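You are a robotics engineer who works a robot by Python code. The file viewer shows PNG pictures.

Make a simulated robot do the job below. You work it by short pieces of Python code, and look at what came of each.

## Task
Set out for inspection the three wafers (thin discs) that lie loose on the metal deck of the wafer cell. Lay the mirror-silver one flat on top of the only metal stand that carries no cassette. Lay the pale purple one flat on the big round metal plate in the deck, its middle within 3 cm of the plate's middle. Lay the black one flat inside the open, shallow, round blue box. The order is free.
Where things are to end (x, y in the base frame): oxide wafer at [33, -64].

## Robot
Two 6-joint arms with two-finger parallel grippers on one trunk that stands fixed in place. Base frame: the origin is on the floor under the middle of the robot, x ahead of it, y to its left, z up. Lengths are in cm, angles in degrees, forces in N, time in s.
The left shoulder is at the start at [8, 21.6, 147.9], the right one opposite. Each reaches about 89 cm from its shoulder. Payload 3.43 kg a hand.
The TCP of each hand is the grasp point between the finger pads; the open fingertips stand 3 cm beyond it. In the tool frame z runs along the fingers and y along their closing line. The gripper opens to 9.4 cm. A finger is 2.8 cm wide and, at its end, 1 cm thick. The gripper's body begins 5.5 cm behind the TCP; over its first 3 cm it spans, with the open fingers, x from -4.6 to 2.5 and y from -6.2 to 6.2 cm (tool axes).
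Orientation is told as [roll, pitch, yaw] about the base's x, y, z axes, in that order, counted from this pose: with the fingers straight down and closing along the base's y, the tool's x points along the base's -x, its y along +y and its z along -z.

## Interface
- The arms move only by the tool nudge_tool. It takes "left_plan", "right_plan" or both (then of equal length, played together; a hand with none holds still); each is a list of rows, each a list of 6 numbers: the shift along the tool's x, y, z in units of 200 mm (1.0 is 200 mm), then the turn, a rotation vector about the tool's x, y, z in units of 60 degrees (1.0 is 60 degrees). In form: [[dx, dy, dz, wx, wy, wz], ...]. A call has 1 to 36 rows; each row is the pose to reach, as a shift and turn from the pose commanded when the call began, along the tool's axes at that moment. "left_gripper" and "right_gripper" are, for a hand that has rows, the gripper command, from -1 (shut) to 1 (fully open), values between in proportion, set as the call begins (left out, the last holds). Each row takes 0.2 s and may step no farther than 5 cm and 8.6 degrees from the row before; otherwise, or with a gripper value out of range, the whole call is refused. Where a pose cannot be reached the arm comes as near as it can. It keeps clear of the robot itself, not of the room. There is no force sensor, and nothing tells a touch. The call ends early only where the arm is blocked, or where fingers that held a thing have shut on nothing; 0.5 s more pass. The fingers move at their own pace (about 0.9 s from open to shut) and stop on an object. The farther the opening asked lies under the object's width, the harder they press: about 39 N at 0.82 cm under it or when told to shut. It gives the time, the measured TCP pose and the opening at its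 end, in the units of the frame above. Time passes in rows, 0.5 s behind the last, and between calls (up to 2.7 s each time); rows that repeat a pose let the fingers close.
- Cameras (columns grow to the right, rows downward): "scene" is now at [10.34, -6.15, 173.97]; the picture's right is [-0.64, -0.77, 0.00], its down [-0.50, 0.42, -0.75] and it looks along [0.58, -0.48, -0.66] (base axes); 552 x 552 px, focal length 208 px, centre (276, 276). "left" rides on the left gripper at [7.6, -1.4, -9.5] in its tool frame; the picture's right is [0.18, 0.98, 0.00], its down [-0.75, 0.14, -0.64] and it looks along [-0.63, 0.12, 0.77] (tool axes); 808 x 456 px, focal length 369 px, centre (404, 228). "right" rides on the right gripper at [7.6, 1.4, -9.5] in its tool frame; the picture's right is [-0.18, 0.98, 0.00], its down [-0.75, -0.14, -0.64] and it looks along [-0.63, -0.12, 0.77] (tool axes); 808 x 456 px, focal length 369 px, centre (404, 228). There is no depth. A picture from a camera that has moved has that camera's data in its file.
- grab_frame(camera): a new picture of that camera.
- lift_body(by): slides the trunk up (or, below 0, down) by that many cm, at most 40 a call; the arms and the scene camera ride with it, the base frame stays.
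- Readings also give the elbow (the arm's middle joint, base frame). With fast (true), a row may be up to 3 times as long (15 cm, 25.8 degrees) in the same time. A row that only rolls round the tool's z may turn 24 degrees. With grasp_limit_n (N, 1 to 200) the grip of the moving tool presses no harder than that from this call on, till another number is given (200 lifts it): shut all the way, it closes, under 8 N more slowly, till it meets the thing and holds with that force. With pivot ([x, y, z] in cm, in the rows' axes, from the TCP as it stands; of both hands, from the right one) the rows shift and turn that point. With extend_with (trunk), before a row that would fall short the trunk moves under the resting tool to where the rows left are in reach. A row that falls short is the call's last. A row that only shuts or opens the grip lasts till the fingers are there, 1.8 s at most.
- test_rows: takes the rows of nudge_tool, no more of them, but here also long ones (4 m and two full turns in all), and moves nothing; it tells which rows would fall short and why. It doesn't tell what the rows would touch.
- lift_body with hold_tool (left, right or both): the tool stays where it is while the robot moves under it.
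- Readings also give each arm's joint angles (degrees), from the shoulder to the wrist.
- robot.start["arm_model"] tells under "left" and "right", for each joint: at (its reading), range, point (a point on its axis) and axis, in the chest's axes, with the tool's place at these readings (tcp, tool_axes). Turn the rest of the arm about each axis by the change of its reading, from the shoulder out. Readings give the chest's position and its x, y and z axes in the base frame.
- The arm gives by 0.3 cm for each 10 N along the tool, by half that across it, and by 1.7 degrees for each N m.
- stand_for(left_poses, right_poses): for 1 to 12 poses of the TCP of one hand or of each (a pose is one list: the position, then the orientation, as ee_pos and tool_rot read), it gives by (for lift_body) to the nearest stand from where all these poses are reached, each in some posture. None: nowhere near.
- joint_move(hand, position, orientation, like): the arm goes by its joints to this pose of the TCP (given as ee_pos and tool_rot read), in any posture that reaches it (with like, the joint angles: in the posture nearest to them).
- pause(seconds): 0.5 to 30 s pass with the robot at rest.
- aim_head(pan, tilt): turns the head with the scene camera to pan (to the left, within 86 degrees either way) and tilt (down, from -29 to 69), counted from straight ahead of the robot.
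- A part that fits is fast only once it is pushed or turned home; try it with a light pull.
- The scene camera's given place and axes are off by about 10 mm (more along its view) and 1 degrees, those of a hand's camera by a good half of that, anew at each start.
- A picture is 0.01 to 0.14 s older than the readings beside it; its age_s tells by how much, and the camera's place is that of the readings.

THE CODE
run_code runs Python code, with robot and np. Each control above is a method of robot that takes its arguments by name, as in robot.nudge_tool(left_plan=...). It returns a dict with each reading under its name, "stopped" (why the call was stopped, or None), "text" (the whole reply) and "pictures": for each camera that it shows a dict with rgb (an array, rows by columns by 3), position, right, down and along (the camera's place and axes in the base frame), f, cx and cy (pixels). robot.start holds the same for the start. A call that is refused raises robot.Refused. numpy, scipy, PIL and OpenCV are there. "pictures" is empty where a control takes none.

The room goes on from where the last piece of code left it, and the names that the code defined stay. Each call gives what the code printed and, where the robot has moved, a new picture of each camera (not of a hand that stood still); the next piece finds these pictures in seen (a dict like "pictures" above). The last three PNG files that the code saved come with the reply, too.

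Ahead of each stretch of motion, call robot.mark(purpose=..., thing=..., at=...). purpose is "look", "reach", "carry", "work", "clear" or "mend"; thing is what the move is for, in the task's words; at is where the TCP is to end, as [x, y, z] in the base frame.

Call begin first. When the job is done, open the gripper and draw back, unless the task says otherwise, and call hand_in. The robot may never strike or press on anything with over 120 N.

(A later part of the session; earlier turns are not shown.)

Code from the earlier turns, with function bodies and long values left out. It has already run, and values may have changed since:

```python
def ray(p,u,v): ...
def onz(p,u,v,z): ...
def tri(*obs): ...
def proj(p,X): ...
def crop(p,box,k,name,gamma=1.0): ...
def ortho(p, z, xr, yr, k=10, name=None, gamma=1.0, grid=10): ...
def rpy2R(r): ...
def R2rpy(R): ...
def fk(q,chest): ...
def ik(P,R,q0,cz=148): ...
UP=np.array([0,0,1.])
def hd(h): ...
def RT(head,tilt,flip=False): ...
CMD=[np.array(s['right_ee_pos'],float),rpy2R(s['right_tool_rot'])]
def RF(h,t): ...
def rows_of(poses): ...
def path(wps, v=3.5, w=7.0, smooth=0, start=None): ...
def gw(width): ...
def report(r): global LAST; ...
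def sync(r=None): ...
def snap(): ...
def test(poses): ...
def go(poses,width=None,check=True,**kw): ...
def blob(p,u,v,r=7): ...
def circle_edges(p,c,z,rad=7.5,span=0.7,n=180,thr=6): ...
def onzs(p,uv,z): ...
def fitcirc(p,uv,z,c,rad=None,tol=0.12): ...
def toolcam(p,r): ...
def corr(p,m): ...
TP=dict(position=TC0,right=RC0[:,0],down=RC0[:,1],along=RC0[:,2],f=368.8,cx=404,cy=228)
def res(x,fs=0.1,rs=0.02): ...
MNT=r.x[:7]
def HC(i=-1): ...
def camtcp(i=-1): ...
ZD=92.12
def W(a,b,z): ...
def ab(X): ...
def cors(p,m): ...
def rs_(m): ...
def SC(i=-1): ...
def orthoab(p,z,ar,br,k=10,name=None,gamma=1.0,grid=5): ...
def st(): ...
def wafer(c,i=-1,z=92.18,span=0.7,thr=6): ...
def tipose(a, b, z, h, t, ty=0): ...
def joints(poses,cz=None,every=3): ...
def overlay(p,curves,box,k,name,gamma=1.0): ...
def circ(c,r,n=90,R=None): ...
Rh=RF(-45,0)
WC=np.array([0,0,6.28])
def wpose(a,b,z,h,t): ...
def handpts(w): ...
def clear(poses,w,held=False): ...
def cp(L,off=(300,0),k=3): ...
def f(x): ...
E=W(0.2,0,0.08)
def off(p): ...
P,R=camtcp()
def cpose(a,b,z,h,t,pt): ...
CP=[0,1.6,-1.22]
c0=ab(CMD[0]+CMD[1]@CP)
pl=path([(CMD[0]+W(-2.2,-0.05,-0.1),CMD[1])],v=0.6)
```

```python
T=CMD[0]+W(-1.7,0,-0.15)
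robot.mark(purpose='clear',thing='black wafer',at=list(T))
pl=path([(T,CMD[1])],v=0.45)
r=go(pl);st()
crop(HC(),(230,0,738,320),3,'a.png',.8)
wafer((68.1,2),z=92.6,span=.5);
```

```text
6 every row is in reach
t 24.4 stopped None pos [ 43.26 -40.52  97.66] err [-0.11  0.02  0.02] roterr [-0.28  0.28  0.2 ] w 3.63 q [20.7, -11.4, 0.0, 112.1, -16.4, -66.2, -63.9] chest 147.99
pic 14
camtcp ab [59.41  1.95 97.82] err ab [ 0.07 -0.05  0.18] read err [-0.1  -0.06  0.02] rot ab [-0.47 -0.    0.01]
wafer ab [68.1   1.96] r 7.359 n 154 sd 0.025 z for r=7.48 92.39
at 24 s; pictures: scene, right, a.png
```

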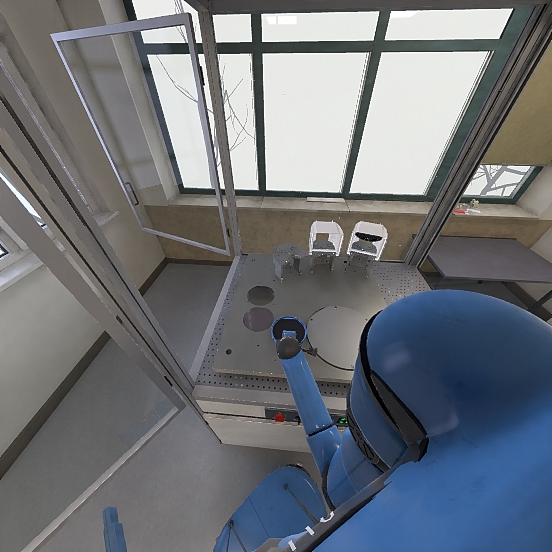

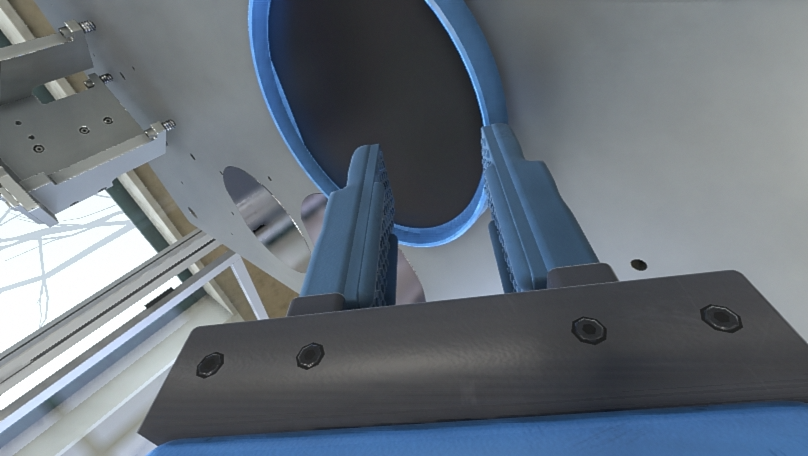

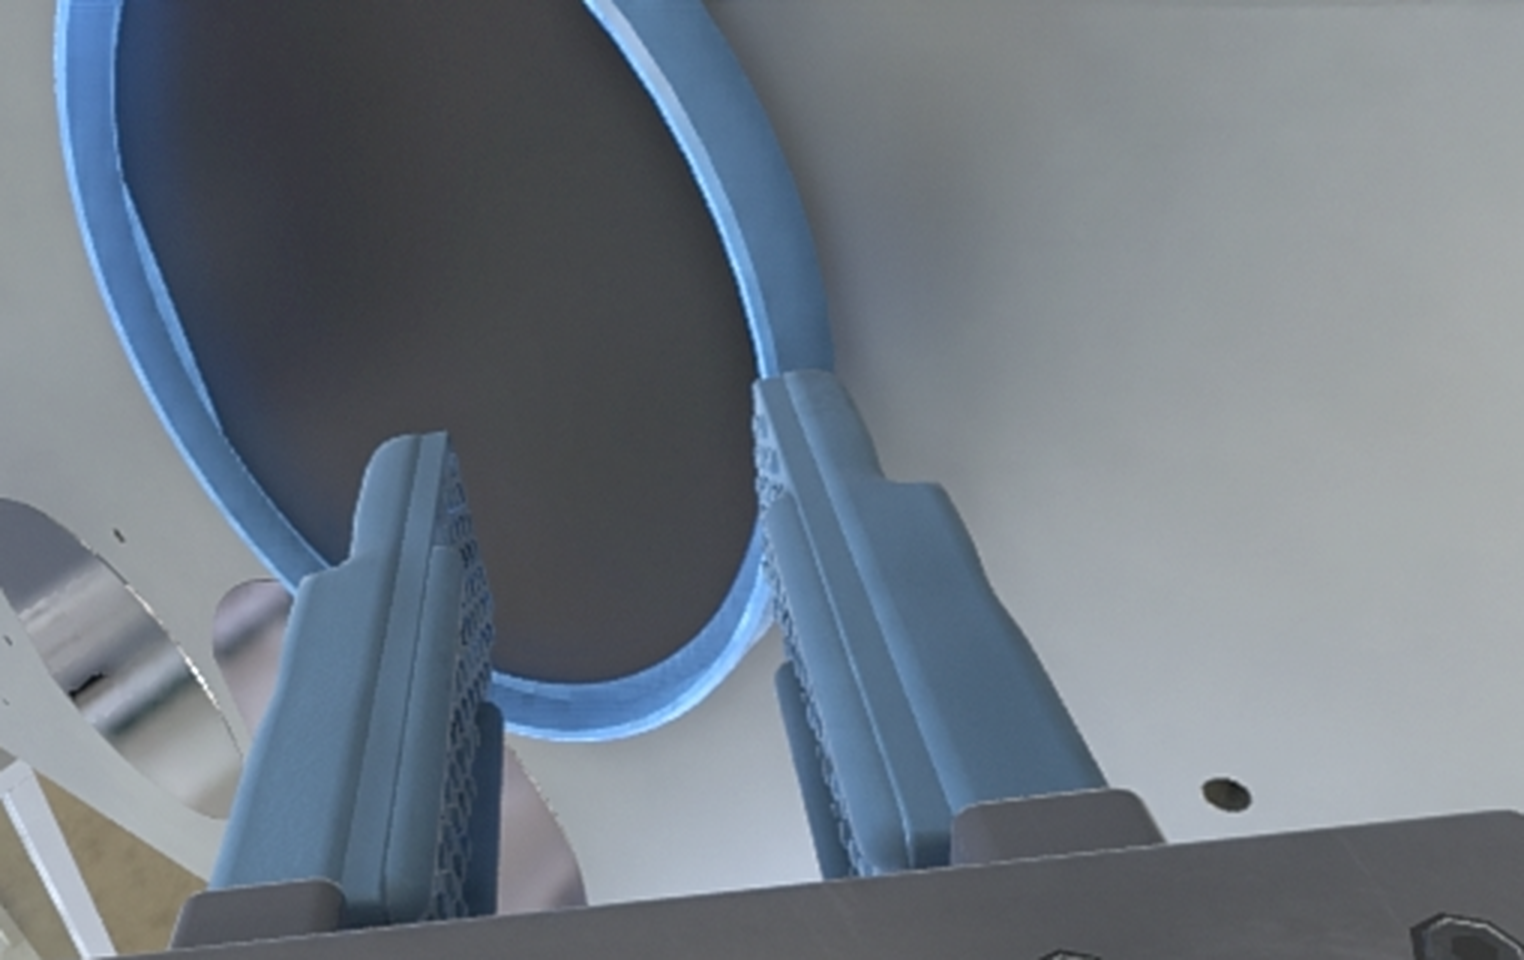

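```python
t=corr(TP,MNT);PROF=[]
for u,v in cp([(755,380),(790,371),(815,370),(832,376),(848,395),(868,440),(882,475),(900,483),(942,487),(990,580),(1100,780)],(230,0)):
    o,d=ray(t,u,v);X=o+d*(1.38-o[0])/d[0];PROF.append((X[1]-1.815,X[2]))
PROF=np.array(PROF);print(PROF.T)
th=np.radians(55);print('depth',(PROF[:,0]+1.3)*np.cos(th)+PROF[:,1]*np.sin(th))
CMD[0]=CMD[0]+W(0.08,0,0.1)
R55=RF(-45,55)
dep=((PROF[:,0]+1.3)*np.cos(th)+PROF[:,1]*np.sin(th)).max()
T=W(75.4,16.9,92.18+max(dep,3.65)+0.15)
robot.mark(purpose='reach',thing='pale purple wafer',at=list(T))
pl=path([(W(60,3,100),RF(-45,52)),(W(73.5,15.8,99.5),R55),(W(75.4,16.9,96.6),R55)],v=3.2,smooth=1)+[(T,R55)]
print(np.array([ab(P+R@[0,2.3,3]) for P,R in pl]).T)
r=go(pl,width=2.6);st();wafer((74.25,16.87));
```

```text
[[ 0.12  0.56  0.84  1.    1.08  1.06  1.03  1.17  1.53  1.5   1.51]
 [ 3.08  3.17  3.08  2.85  2.3   1.19  0.44  0.23  0.03 -1.59 -4.1 ]]
depth [ 3.34  3.66  3.75  3.65  3.25  2.33  1.7   1.6   1.65  0.3  -1.75]
[[59.76 61.03 62.91 64.99 67.08 69.16 71.24 73.16 74.55 75.24 75.24]
 [ 2.52  3.89  5.77  7.77  9.78 11.78 13.78 15.45 16.5  16.9  16.9 ]
 [95.12 95.79 96.11 96.03 95.96 95.88 95.78 95.04 93.87 92.82 92.31]]
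11 every row is in reach
t 27.1 stopped None pos [ 65.37 -41.2   96.02] err [ 0.1   0.17 -0.06] roterr [-0.28  0.14  0.3 ] w 2.61 q [13.1, 25.0, 0.0, 64.8, -20.5, -60.7, -53.0] chest 147.99
pic 15
camtcp ab [75.55 16.97 96.09] err ab [0.15 0.07 0.01] read err [-0.04  0.19 -0.06] rot ab [-0.24 -0.02  0.24]
wafer ab [74.35 16.86] r 7.481 n 72 sd 0.015 z for r=7.48 92.18
at 27 s; pictures: scene, right
```

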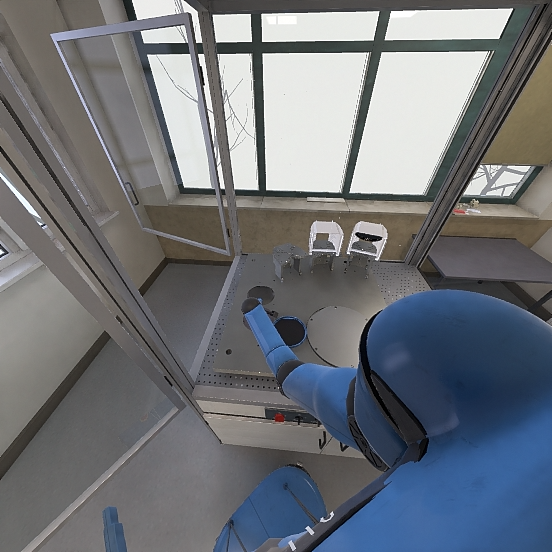

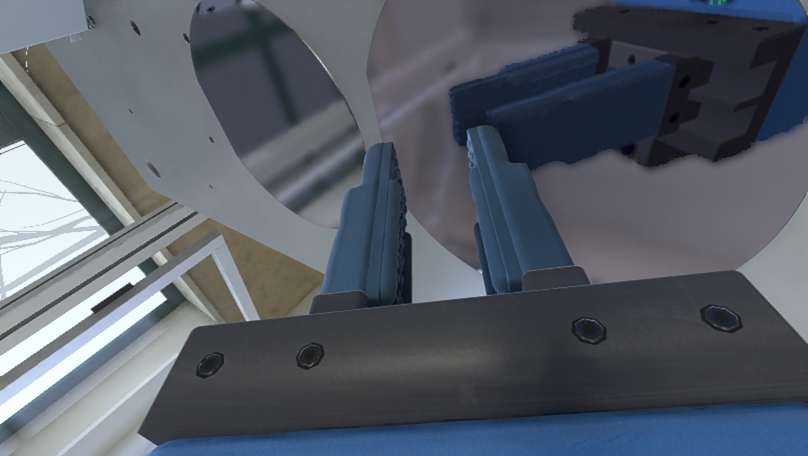

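```python
ZP=95.68
robot.mark(purpose='work',thing='pale purple wafer',at=list(W(51.4,18.7,ZP)))
pl=[(W(75.4,16.9,ZP),R55)]
pl+=path([(W(71.9,18.5,ZP),R55)],v=1.1,start=pl[-1])
r=go(pl);st();wafer((89.9,17.88))
orthoab(HC(),92.2,(58,88),(5,35),30,'b.png',1.0);wafer((70.9,18.45),span=1.0);
```

```text
6 every row is in reach
t 28.6 stopped None pos [ 63.81 -37.84  95.78] err [-0.11 -0.08  0.1 ] roterr [-0.35 -0.07  0.2 ] w 2.56 q [9.4, 20.9, 0.0, 70.5, -22.2, -63.4, -49.7] chest 148.01
pic 16
camtcp ab [71.84 18.51 95.9 ] err ab [-0.06  0.01  0.22] read err [-0.02 -0.14  0.1 ] rot ab [-0.36 -0.3   0.22]
wafer ab [89.98 18.02] r 7.453 n 180 sd 0.027 z for r=7.48 92.14
wafer ab [70.72 18.51] r 7.51 n 53 sd 0.011 z for r=7.48 92.23
at 29 s; pictures: scene, right, b.png
```

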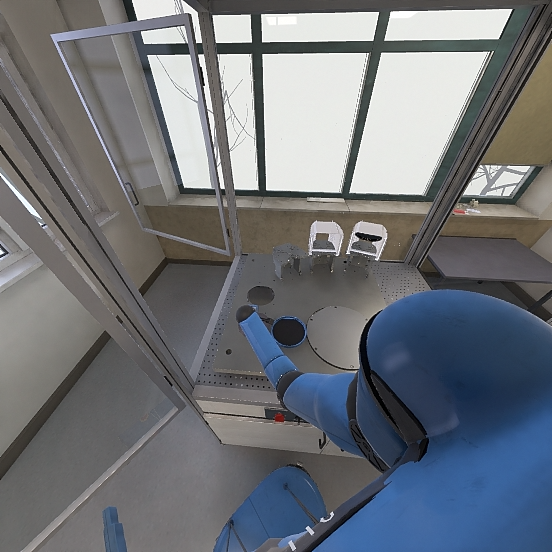

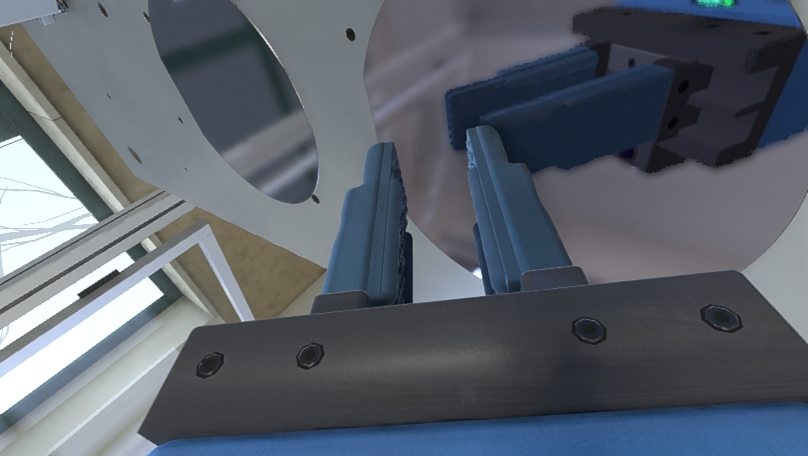

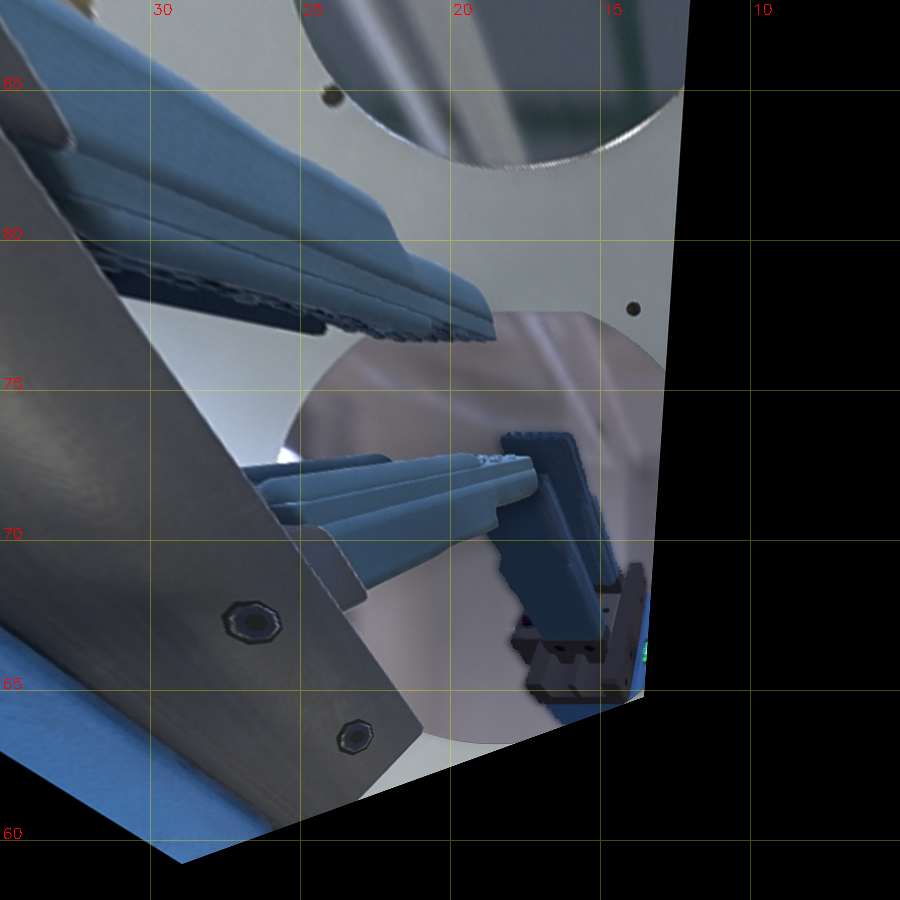

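```python
pl=path([(W(66,18.7,ZP),R55),(W(51.6,18,ZP),R55)],v=1.7,smooth=1)
r=go(pl);st()
orthoab(HC(),92.2,(38,68),(5,35),30,'b.png',1.0);wafer((50.6,18),span=1.0);
orthoab(SC(),ZD,(30,90),(-40,35),15,'a.png',.8);
```

```text
14 every row is in reach
t 31.7 stopped None pos [ 49.21 -23.7   95.85] err [-0.    0.06  0.17] roterr [-0.49 -0.21  0.3 ] w 2.54 q [-10.8, -3.6, 0.0, 102.0, -29.3, -78.2, -33.6] chest 148.01
pic 17
camtcp ab [51.58 17.96 95.89] err ab [-0.02 -0.04  0.21] read err [-0.04  0.04  0.17] rot ab [-0.11 -0.46  0.15]
wafer ab [50.65 17.99] r 7.507 n 52 sd 0.013 z for r=7.48 92.22
at 32 s; pictures: scene, right, b.png, a.png
```

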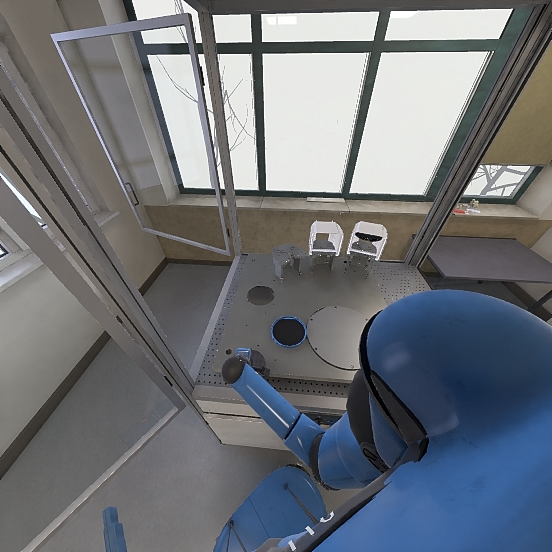

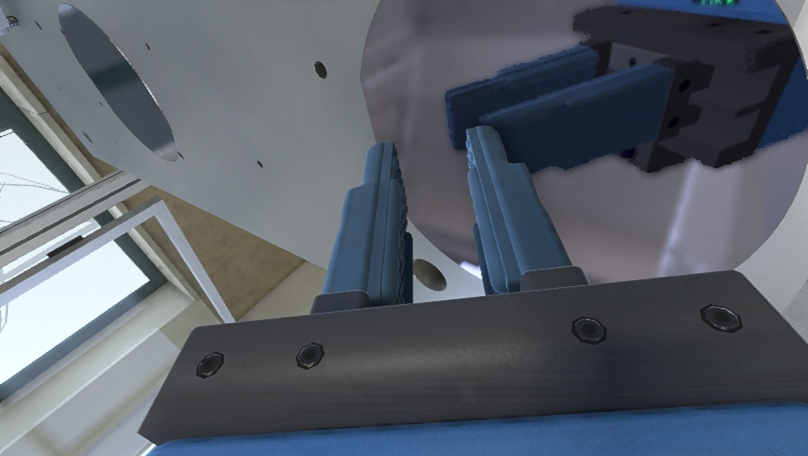

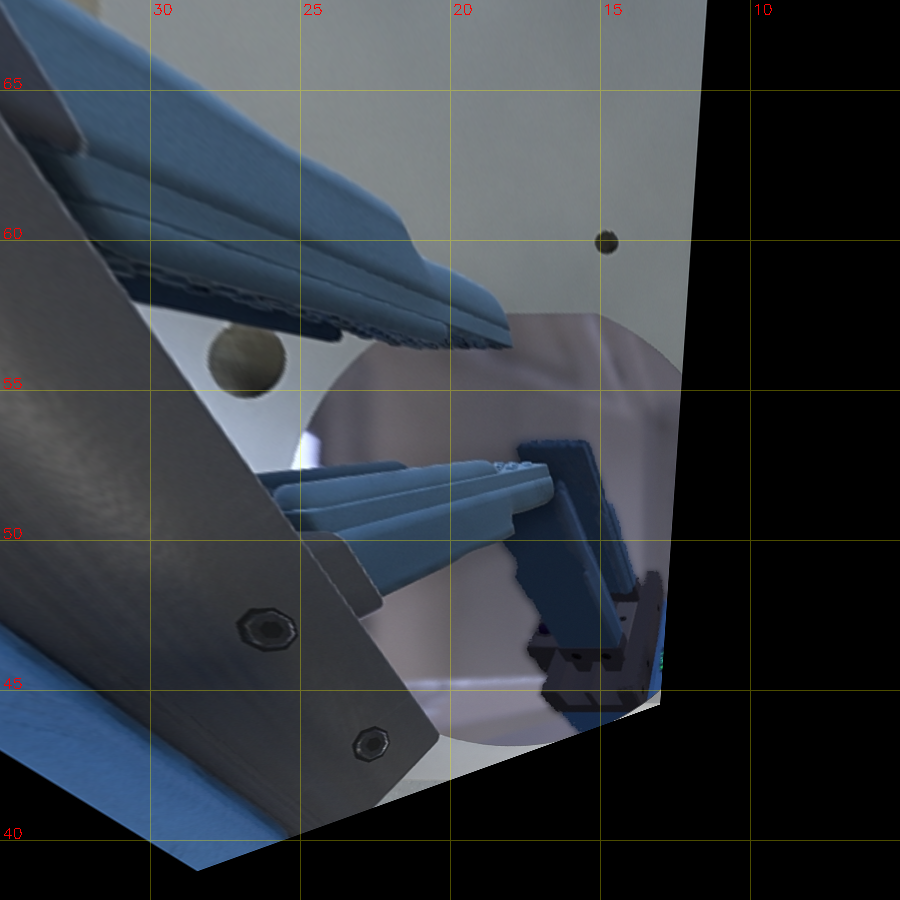

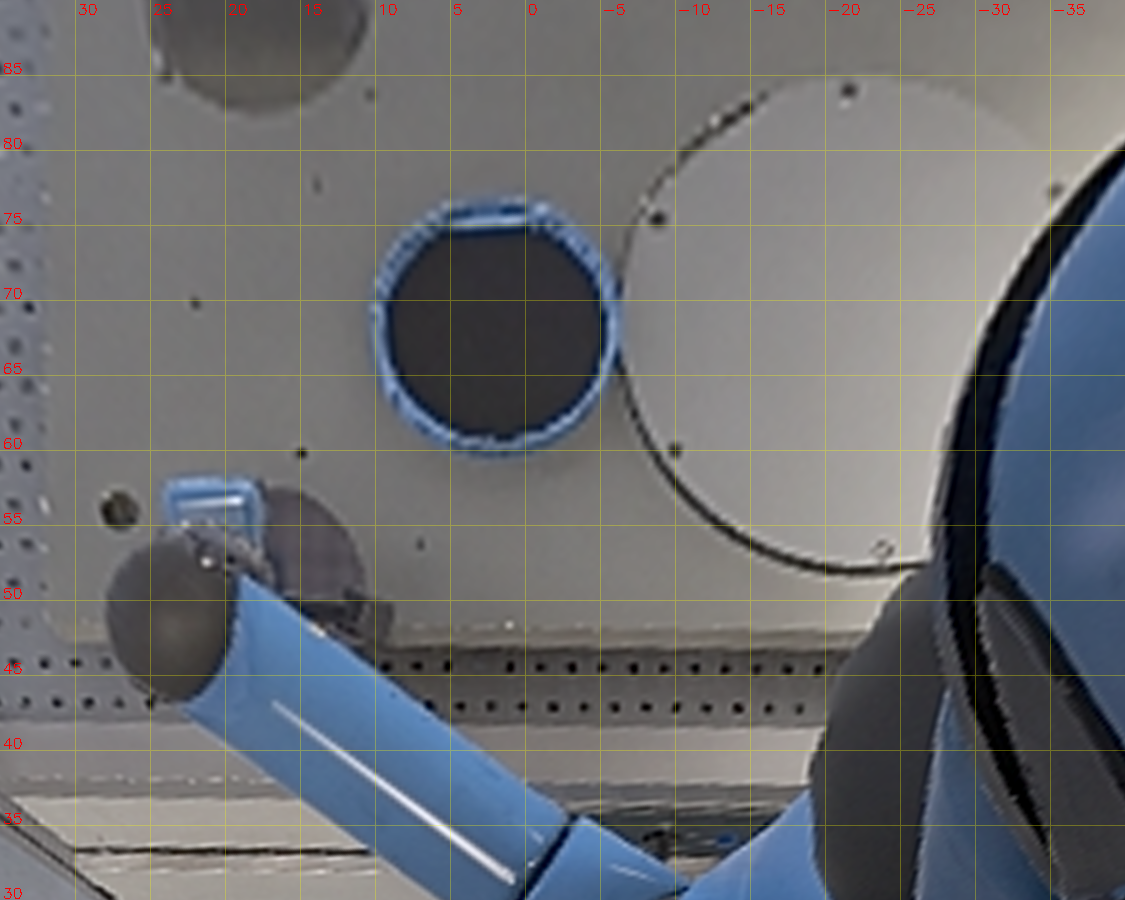

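```python
def swing_in(ca,cb):
    p0=(CMD[0]+UP*0.7,CMD[1])
    pl=[p0]+path([tipose(ca+1.6,cb,95.2,-45,52),tipose(ca-6.5,cb,95.8,-45,28),tipose(ca-9.2,cb,94.2,-45,12),tipose(ca-9.2,cb,92.3,-45,0),(W(ca-6.4,cb,92.35),Rh)],v=2,w=7.5,smooth=.9,start=p0)
    print(np.array([ab(P+R@[0,1.3,3]) for P,R in pl]).T[[0,2]]);print(np.array([ab(P+R@[0,2.35,3]) for P,R in pl]).T[[0,2]]);clear(pl,2.6)
    return pl
pl=swing_in(50.65,18)
robot.mark(purpose='reach',thing='pale purple wafer',at=list(pl[-1][0]))
r=go(pl);st()
overlay(HC(),[(circ(W(50.65,18,92.2),7.5,40),(255,0,0))],(340,0,640,300),4,'a.png',.7)
orthoab(SC(),ZD,(30,80),(-10,35),22,'b.png',.8);
```

```text
[[52.26 51.73 50.58 49.   47.36 45.71 44.13 42.84 41.85 41.37 41.72 42.99
  44.86 46.39 47.25]
 [93.18 93.8  94.24 94.42 94.46 94.53 94.5  94.07 93.3  92.35 91.43 91.03
  91.03 91.04 91.05]]
[[51.4  50.89 49.77 48.26 46.69 45.11 43.62 42.43 41.56 41.21 41.67 42.98
  44.86 46.39 47.25]
 [92.57 93.17 93.57 93.68 93.66 93.67 93.58 93.1  92.29 91.31 90.38 89.98
  89.98 89.99 90.  ]]
clear [0.4 1.  1.4 1.5 7.1 7.1 7.  6.5 5.7 4.7 3.8 2.7 2.5 2.5 2.5]
15 every row is in reach
t 35.0 stopped None pos [ 43.98 -18.48  92.26] err [-0.04  0.08 -0.09] roterr [-0.42 -0.    0.1 ] w 2.64 q [-39.3, -2.2, 0.0, 61.4, -93.3, -85.2, 30.6] chest 147.92
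pic 18
camtcp ab [44.14 17.9  92.29] err ab [-0.11 -0.1  -0.06] read err [-0.08  0.03 -0.09] rot ab [-0.28 -0.36  0.01]
at 35 s; pictures: scene, right, a.png, b.png
```

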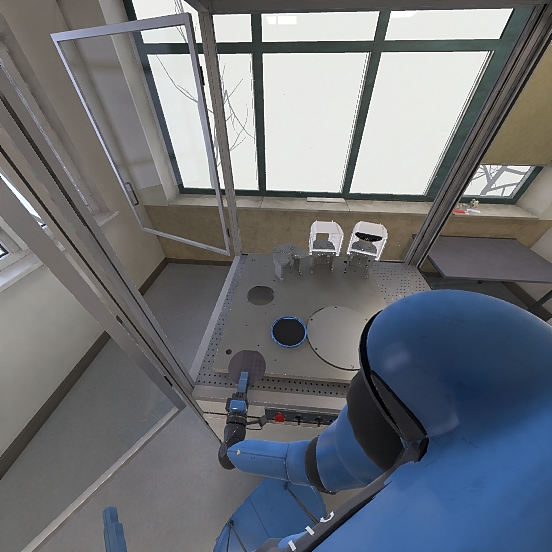

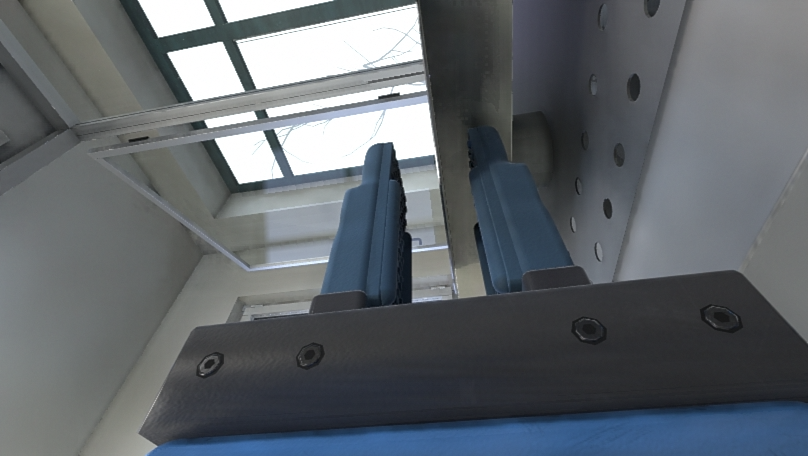

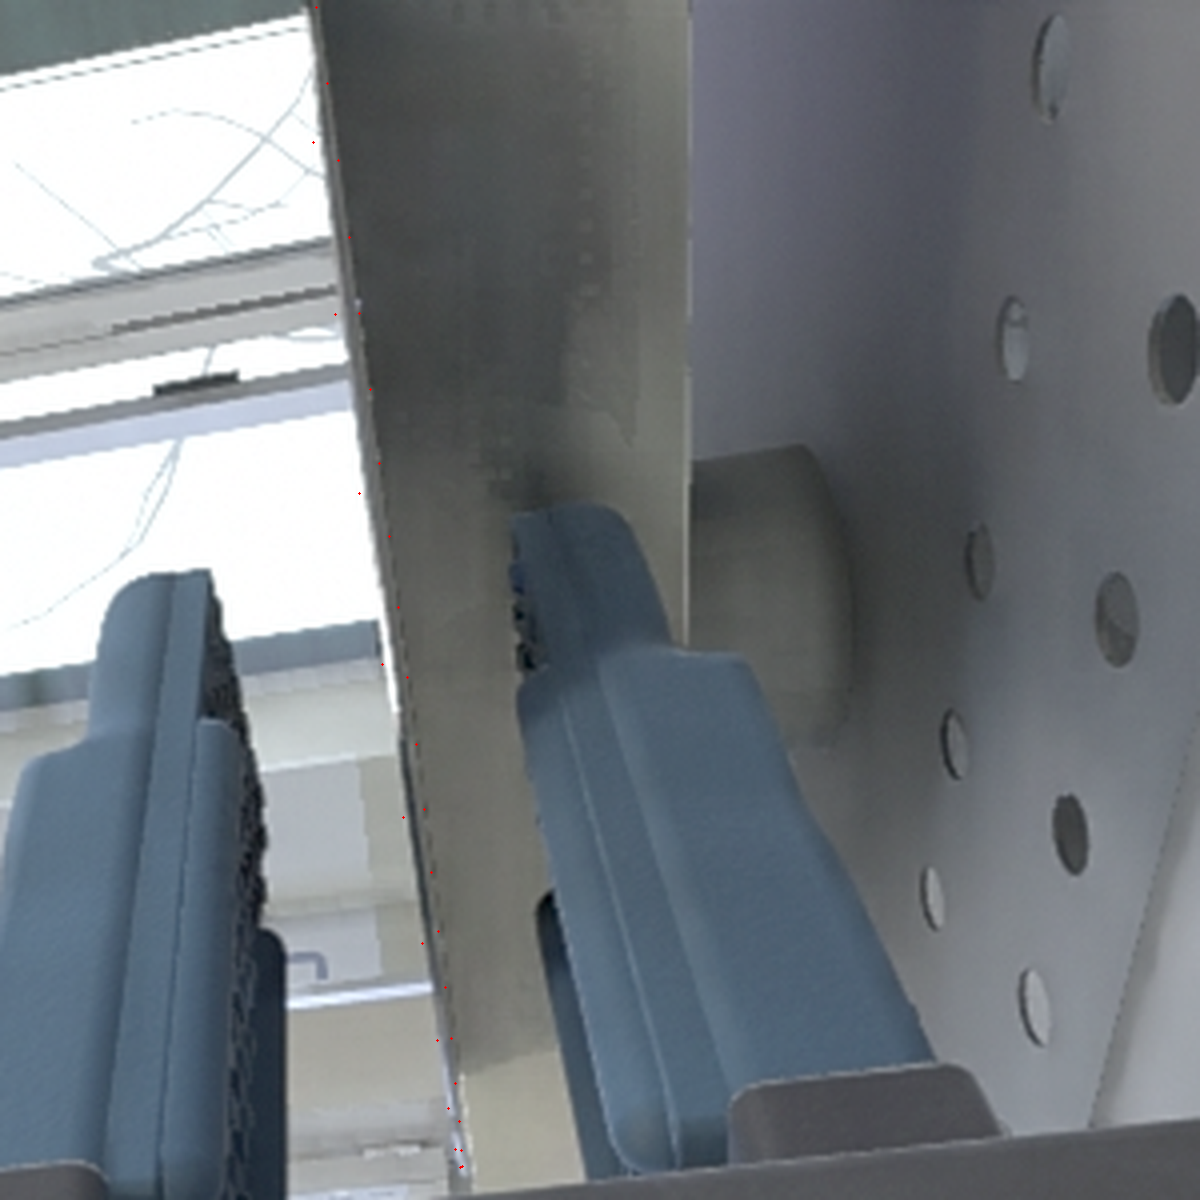

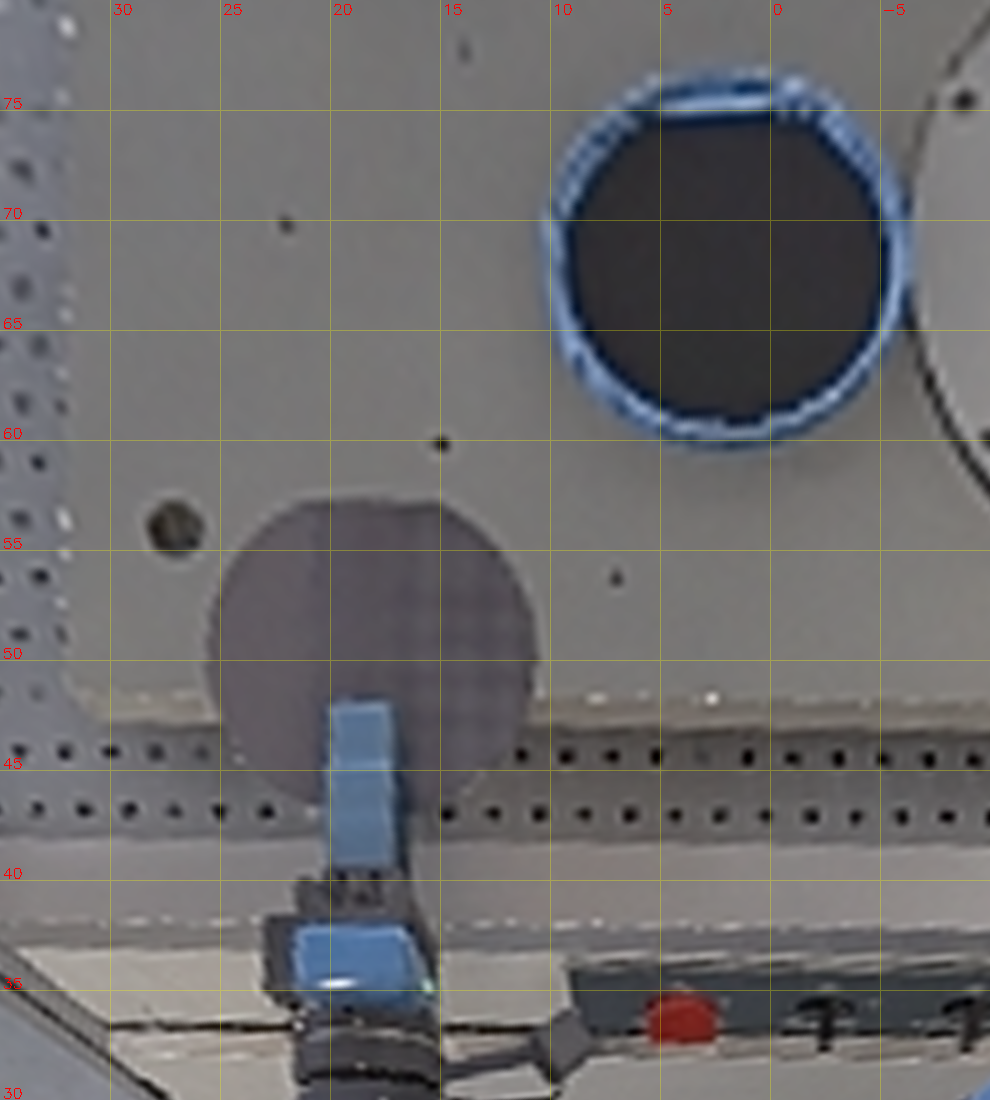

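```python
r=go([(CMD[0],Rh)],width=0);st()
assert 0.2<r['right_width']<0.7
WC=np.array([-0.1,0,6.5])
pl=path([wpose(50.9,17.3,96,-45,2),wpose(56,6,101,-45,15),wpose(63,-10,102,-47,26),wpose(68.2,-21.5,99.6,-50,23)],v=3,smooth=1.3)
clear(pl,.4,True);joints(pl,every=1);test(pl)
```

```text
1 every row is in reach
t 36.3 stopped None pos [ 43.81 -18.5   92.19] err [-0.21  0.06 -0.16] roterr [-0.42 -0.    0.1 ] w 0.44 q [-39.4, -2.3, 0.0, 61.5, -93.2, -85.3, 30.6] chest 147.92
pic 19
camtcp ab [44.14 17.99 92.37] err ab [-0.11 -0.01  0.02] read err [-0.19 -0.1  -0.16] rot ab [-0.3  -0.37  0.11]
clear [[5.  6.8 3.7 5.  6.2 7.2 8.2 8.8 9.1 9.4 9.6 8.9 9.  8.7 8.  7.3 6.7 6.4]
 [1.3 2.7 4.  4.8 5.5 6.2 6.6 6.8 6.7 6.7 6.6 6.5 6.3 6.  5.5 5.1 4.7 4.5]]
0 [-39.  -5.   0.  68. -92. -84.  27.] 0.0 elbow ab [ 21.  -9. 112.] wrist ab [24. 18. 94.]
1 [-38.  -8.   0.  76. -91. -83.  22.] 0.0 elbow ab [ 21. -11. 112.] wrist ab [24. 17. 96.]
2 [-36. -13.   0.  86. -88. -80.  17.] 0.0 elbow ab [ 20. -14. 112.] wrist ab [25. 15. 99.]
3 [-32. -17.   0.  94. -86. -76.  12.] 0.0 elbow ab [ 19. -17. 112.] wrist ab [ 26.  13. 101.]
4 [-27. -21.   0. 101. -83. -71.   7.] 0.0 elbow ab [ 18. -19. 113.] wrist ab [ 27.  10. 104.]
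5 [-21. -25.   0. 107. -80. -65.   2.] 0.0 elbow ab [ 16. -20. 113.] wrist ab [ 29.   8. 106.]
6 [-14. -28.   0. 113. -76. -59.  -3.] 0.0 elbow ab [ 14. -21. 114.] wrist ab [ 30.   6. 108.]
7 [ -6. -30.   0. 116. -71. -52.  -9.] 0.0 elbow ab [ 12. -21. 115.] wrist ab [ 31.   3. 109.]
8 [  4. -32.   0. 119. -65. -44. -17.] 0.0 elbow ab [  9. -20. 115.] wrist ab [ 33.   1. 110.]
9 [ 15. -32.   0. 121. -55. -36. -29.] 0.0 elbow ab [  7. -18. 115.] wrist ab [ 34.  -2. 111.]
10 [ 25. -32.   0. 123. -40. -31. -46.] 0.0 elbow ab [  6. -15. 115.] wrist ab [ 36.  -4. 112.]
11 [ 35. -31.   0. 124. -21. -29. -66.] 0.0 elbow ab [  6. -12. 115.] wrist ab [ 37.  -7. 113.]
12 [ 44. -29.   0. 123.  -6. -30. -84.] 0.0 elbow ab [  7. -10. 114.] wrist ab [ 39.  -9. 113.]
13 [ 51. -27.   0. 121.   7. -30. -97.] 0.0 elbow ab [  8.  -8. 114.] wrist ab [ 40. -12. 113.]
14 [  58.  -24.    0.  119.   17.  -30. -108.] 0.0 elbow ab [ 10.  -7. 113.] wrist ab [ 41. -14. 112.]
15 [  63.  -21.    0.  115.   25.  -31. -118.] 0.0 elbow ab [ 12.  -7. 113.] wrist ab [ 42. -16. 111.]
16 [  67.  -19.    0.  112.   31.  -31. -124.] 0.0 elbow ab [ 13.  -7. 112.] wrist ab [ 43. -18. 111.]
17 [  69.  -18.    0.  110.   34.  -32. -127.] 0.0 elbow ab [ 14.  -7. 112.] wrist ab [ 43. -19. 110.]
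18 right hand would fall short: row 11, 12, 13, 14, 15, 16, 17, 18 (row 11: the arm would meet the robot's body; short by 2.5 cm and 2.0 degrees; the last pose is in reach with the trunk moved by -20.0 cm; with extend_with the robot looks for a place from which the rows are in reach)
at 36 s; pictures: scene, right
```

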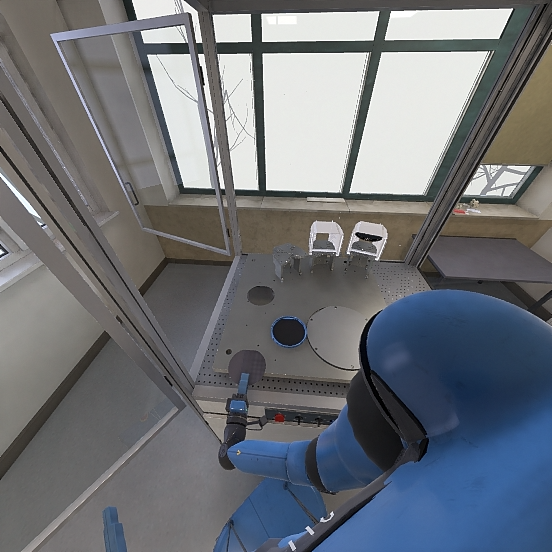

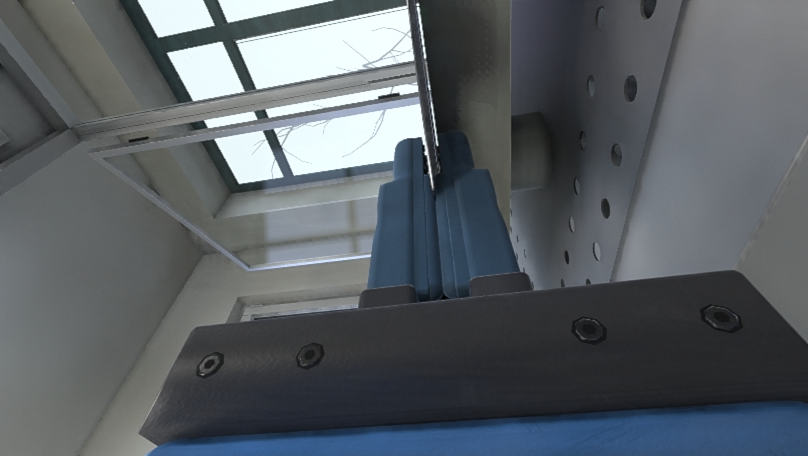

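```python
for h in(-70,-80,-90):
    pl=path([wpose(50.9,17.3,96,-45,2),wpose(60,7,100,-52,14),wpose(66.5,-8,100.5,(h*2-45)/3,24),wpose(68.4,-21.5,99.3,h,23)],v=3,smooth=1.3)
    print(h);clear(pl,.4,True);joints(pl,every=2)
    test(pl+[wpose(69,-22.2,96,h,22),wpose(67.9,-21.4,93,h,52)])
```

```text
-70
clear [[4.9 6.7 3.3 4.1 5.1 6.1 7.  5.  5.6 6.1 6.6 7.  7.2 7.1 6.8 6.5 6.2 6.1]
 [1.2 2.6 3.8 4.4 4.9 5.4 5.7 5.8 5.7 5.6 5.5 5.3 5.2 4.9 4.7 4.5 4.3 4.2]]
0 [-39.  -4.   0.  68. -92. -84.  27.] 0.0 elbow ab [ 21.  -9. 112.] wrist ab [24. 18. 94.]
2 [-35. -11.   0.  83. -89. -80.  17.] 0.0 elbow ab [ 20. -13. 112.] wrist ab [26. 16. 98.]
4 [-25. -16.   0.  95. -84. -72.   9.] 0.0 elbow ab [ 19. -15. 112.] wrist ab [ 29.  13. 102.]
6 [-13. -18.   0. 103. -78. -64.  -1.] 0.0 elbow ab [ 17. -16. 112.] wrist ab [ 33.  10. 106.]
8 [ -1. -20.   0. 109. -70. -57. -10.] 0.0 elbow ab [ 15. -16. 113.] wrist ab [ 37.   6. 108.]
10 [ 13. -21.   0. 112. -61. -50. -21.] 0.0 elbow ab [ 13. -15. 113.] wrist ab [ 40.   2. 110.]
12 [ 25. -20.   0. 114. -51. -45. -32.] 0.0 elbow ab [ 13. -13. 113.] wrist ab [ 43.  -2. 111.]
14 [ 36. -19.   0. 112. -45. -39. -39.] 0.0 elbow ab [ 13. -11. 112.] wrist ab [ 44.  -6. 111.]
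16 [ 46. -17.   0. 110. -40. -34. -46.] 0.0 elbow ab [ 14.  -9. 112.] wrist ab [ 46. -10. 110.]
17 [ 48. -17.   0. 109. -38. -33. -48.] 0.0 elbow ab [ 14.  -9. 112.] wrist ab [ 46. -11. 110.]
20 right hand would fall short: row 14, 15, 16, 17, 18, 19, 20 (row 14: the arm would meet the robot's body; short by 1.8 cm and 1.0 degrees; another posture of the arm reaches the last pose; with extend_with the robot looks for a place from which the rows are in reach)
-80
clear [[5.  1.9 3.5 4.2 5.3 6.4 7.2 5.3 5.8 6.4 6.9 7.2 7.1 6.8 6.5 6.2 6.1]
 [1.3 2.7 3.9 4.5 5.  5.5 5.8 5.8 5.7 5.5 5.4 5.2 5.  4.7 4.5 4.3 4.2]]
0 [-39.  -5.   0.  68. -92. -84.  27.] 0.0 elbow ab [ 21.  -9. 112.] wrist ab [24. 18. 94.]
2 [-34. -11.   0.  84. -89. -80.  17.] 0.0 elbow ab [ 20. -13. 112.] wrist ab [26. 16. 99.]
4 [-23. -16.   0.  96. -84. -71.   8.] 0.0 elbow ab [ 19. -16. 112.] wrist ab [ 30.  13. 103.]
6 [-11. -18.   0. 104. -76. -64.  -2.] 0.0 elbow ab [ 17. -16. 112.] wrist ab [ 34.  10. 106.]
8 [  1. -19.   0. 109. -69. -59. -10.] 0.0 elbow ab [ 15. -15. 112.] wrist ab [ 38.   7. 109.]
10 [ 13. -18.   0. 111. -61. -57. -20.] 0.0 elbow ab [ 15. -14. 112.] wrist ab [ 42.   3. 110.]
12 [ 24. -16.   0. 111. -56. -54. -25.] 0.0 elbow ab [ 15. -12. 112.] wrist ab [ 45.  -0. 111.]
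14 [ 34. -15.   0. 109. -55. -49. -27.] 0.0 elbow ab [ 15. -11. 112.] wrist ab [ 47.  -5. 110.]
16 [ 40. -13.   0. 106. -54. -47. -29.] 0.0 elbow ab [ 16. -10. 112.] wrist ab [ 48.  -7. 110.]
19 every row is in reach
-90
clear [[5.  1.9 3.5 4.2 5.3 6.3 7.2 5.2 5.8 6.4 6.9 7.2 7.1 6.8 6.5 6.2 6.1]
 [1.3 2.7 3.9 4.5 5.  5.5 5.7 5.8 5.7 5.5 5.4 5.2 5.  4.7 4.5 4.3 4.2]]
0 [-39.  -5.   0.  68. -92. -84.  27.] 0.0 elbow ab [ 21.  -9. 112.] wrist ab [24. 18. 94.]
2 [-34. -11.   0.  84. -89. -80.  17.] 0.0 elbow ab [ 20. -13. 112.] wrist ab [26. 16. 99.]
4 [-24. -16.   0.  95. -84. -72.   8.] 0.0 elbow ab [ 19. -16. 112.] wrist ab [ 30.  13. 103.]
6 [-12. -18.   0. 104. -77. -65.  -2.] 0.0 elbow ab [ 17. -16. 112.] wrist ab [ 34.  10. 106.]
8 [ -1. -17.   0. 107. -70. -63.  -9.] 0.0 elbow ab [ 16. -15. 112.] wrist ab [ 38.   8. 109.]
10 [ 10. -15.   0. 109. -63. -64. -16.] 0.0 elbow ab [ 16. -13. 112.] wrist ab [ 43.   6. 110.]
12 [ 20. -12.   0. 107. -60. -64. -19.] 0.0 elbow ab [ 17. -11. 112.] wrist ab [ 46.   2. 111.]
14 [ 29. -10.   0. 105. -61. -62. -19.] 0.0 elbow ab [ 18. -10. 112.] wrist ab [ 49.  -1. 110.]
16 [ 34.  -8.   0. 102. -61. -60. -19.] 0.0 elbow ab [ 19. -10. 112.] wrist ab [ 51.  -4. 110.]
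19 every row is in reach
at 36 s; pictures: scene
```

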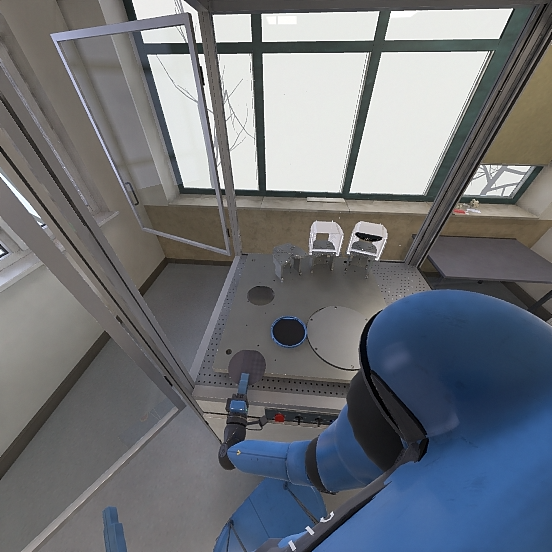

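```python
h=-85
pl=path([wpose(50.9,17.3,96,-45,2),wpose(60,7,100,-52,14),wpose(66.5,-8,100.5,(h*2-45)/3,24),wpose(68.4,-21.6,99.0,h,23)],v=3,smooth=1.3)
robot.mark(purpose='carry',thing='pale purple wafer',at=list(wpose(69,-22.2,95.8,h,22)[0]))
r=go(pl);st()
orthoab(HC(),ZD,(48,90),(-42,0),25,'a.png',.9);print(ab(HC()['position']))
crop(HC(),(150,0,450,300),4,'b.png',.7)
```

```text
17 every row is in reach
t 40.2 stopped None pos [ 32.47 -57.67 101.66] err [-0.    0.02  0.12] roterr [-0.42  0.26 -0.1 ] w 0.45 q [37.2, -11.1, 0.0, 103.8, -58.9, -53.1, -22.4] chest 147.92
pic 20
camtcp ab [ 63.7  -17.87 101.58] err ab [-0.06 -0.04  0.04] read err [-0.01  0.01  0.12] rot ab [-0.4  -0.1   0.02]
[ 51.84 -17.8  105.04]
at 40 s; pictures: scene, right, a.png, b.png
```

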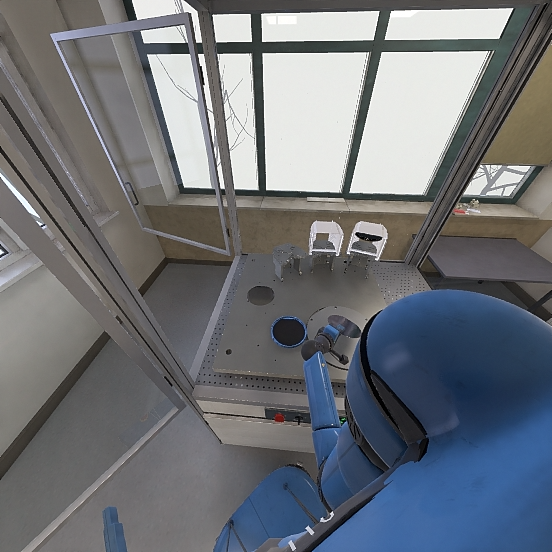

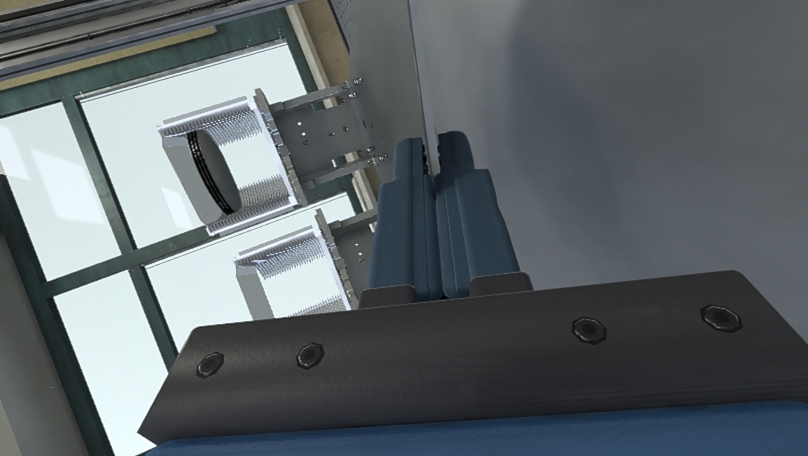

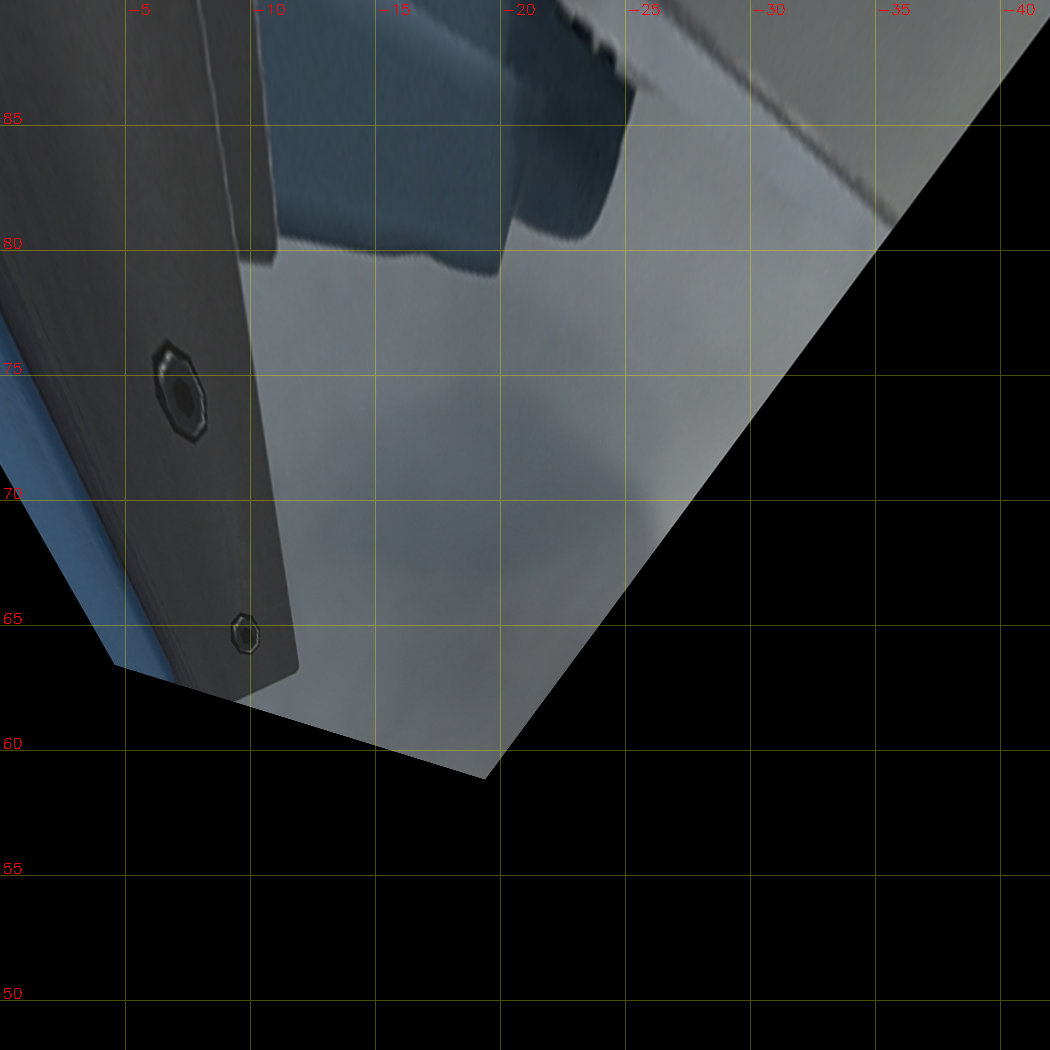

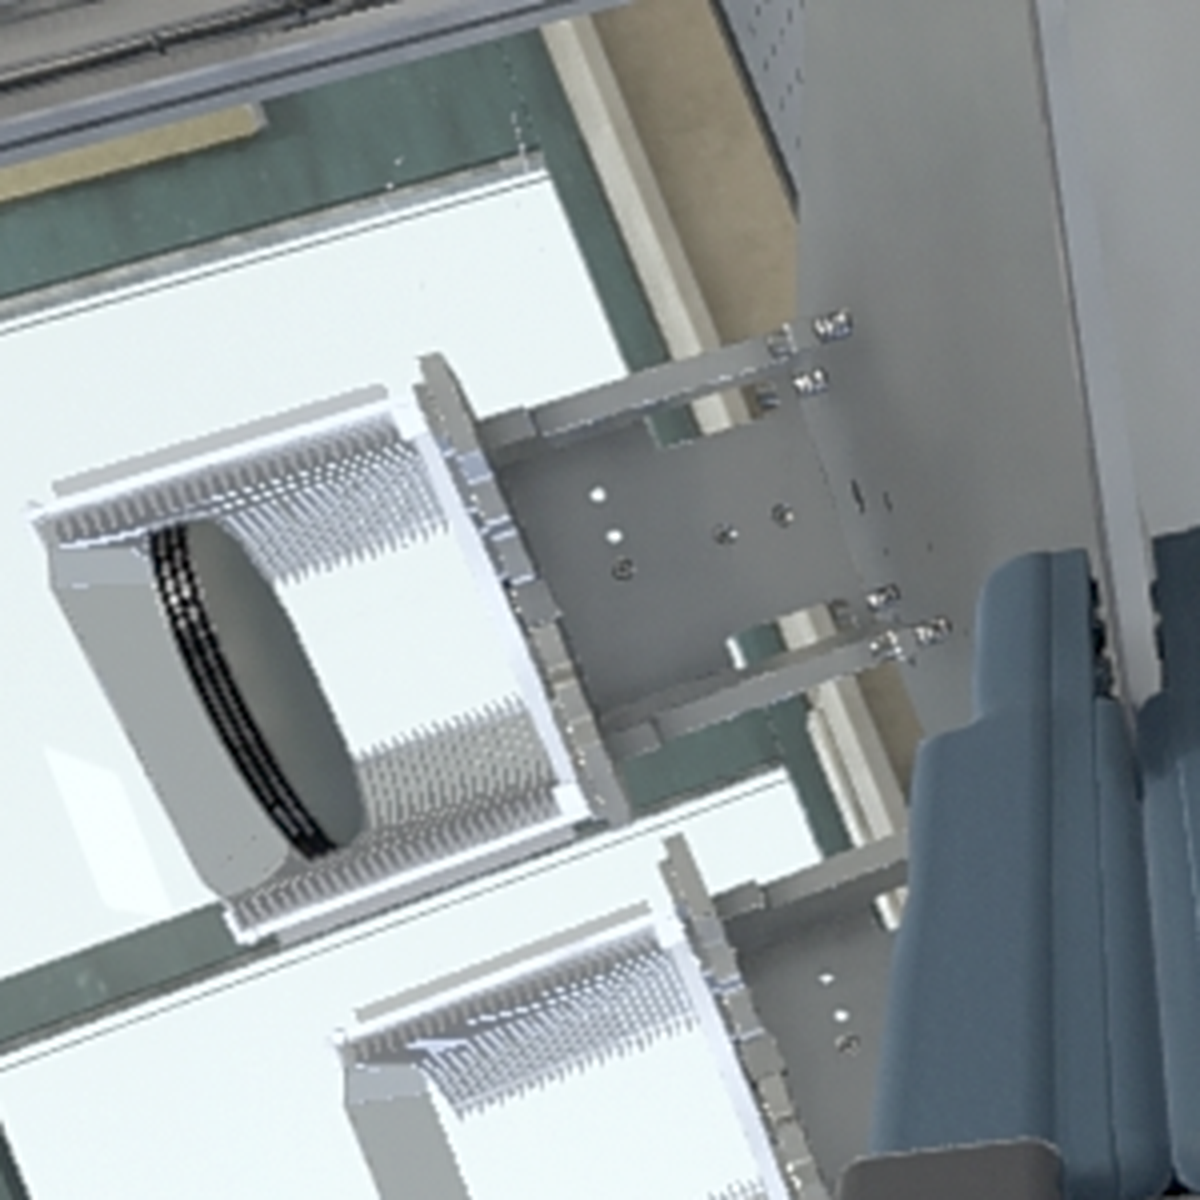

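```python
pl=path([wpose(69.0,-22.5,95.4,h,22)],v=1.3)
r=go(pl);st()
r=go([(CMD[0]-UP*0.1,CMD[1])],width=3.6);st()
crop(HC(),(300,0,600,320),4,'a.png',.7)
```

```text
5 every row is in reach
t 41.5 stopped None pos [ 32.2  -58.88  97.99] err [-0.06 -0.17  0.16] roterr [ 0.07  0.31 -0.  ] w 0.45 q [39.1, -9.5, 0.0, 95.4, -64.0, -48.0, -15.2] chest 147.92
pic 21
camtcp ab [ 64.24 -18.77  97.84] err ab [-0.08 -0.07  0.01] read err [ 0.08 -0.16  0.16] rot ab [-0.2   0.23 -0.06]
1 every row is in reach
t 42.3 stopped None pos [ 32.27 -58.73  97.9 ] err [ 0.01 -0.02  0.17] roterr [ 0.07  0.31 -0.  ] w 3.64 q [38.9, -9.5, 0.0, 95.3, -64.1, -48.1, -15.0] chest 147.92
pic 22
camtcp ab [ 64.22 -18.79  97.8 ] err ab [-0.1  -0.08  0.07] read err [ 0.03 -0.01  0.17] rot ab [-0.18  0.22 -0.07]
at 42 s; pictures: scene, right, a.png
```

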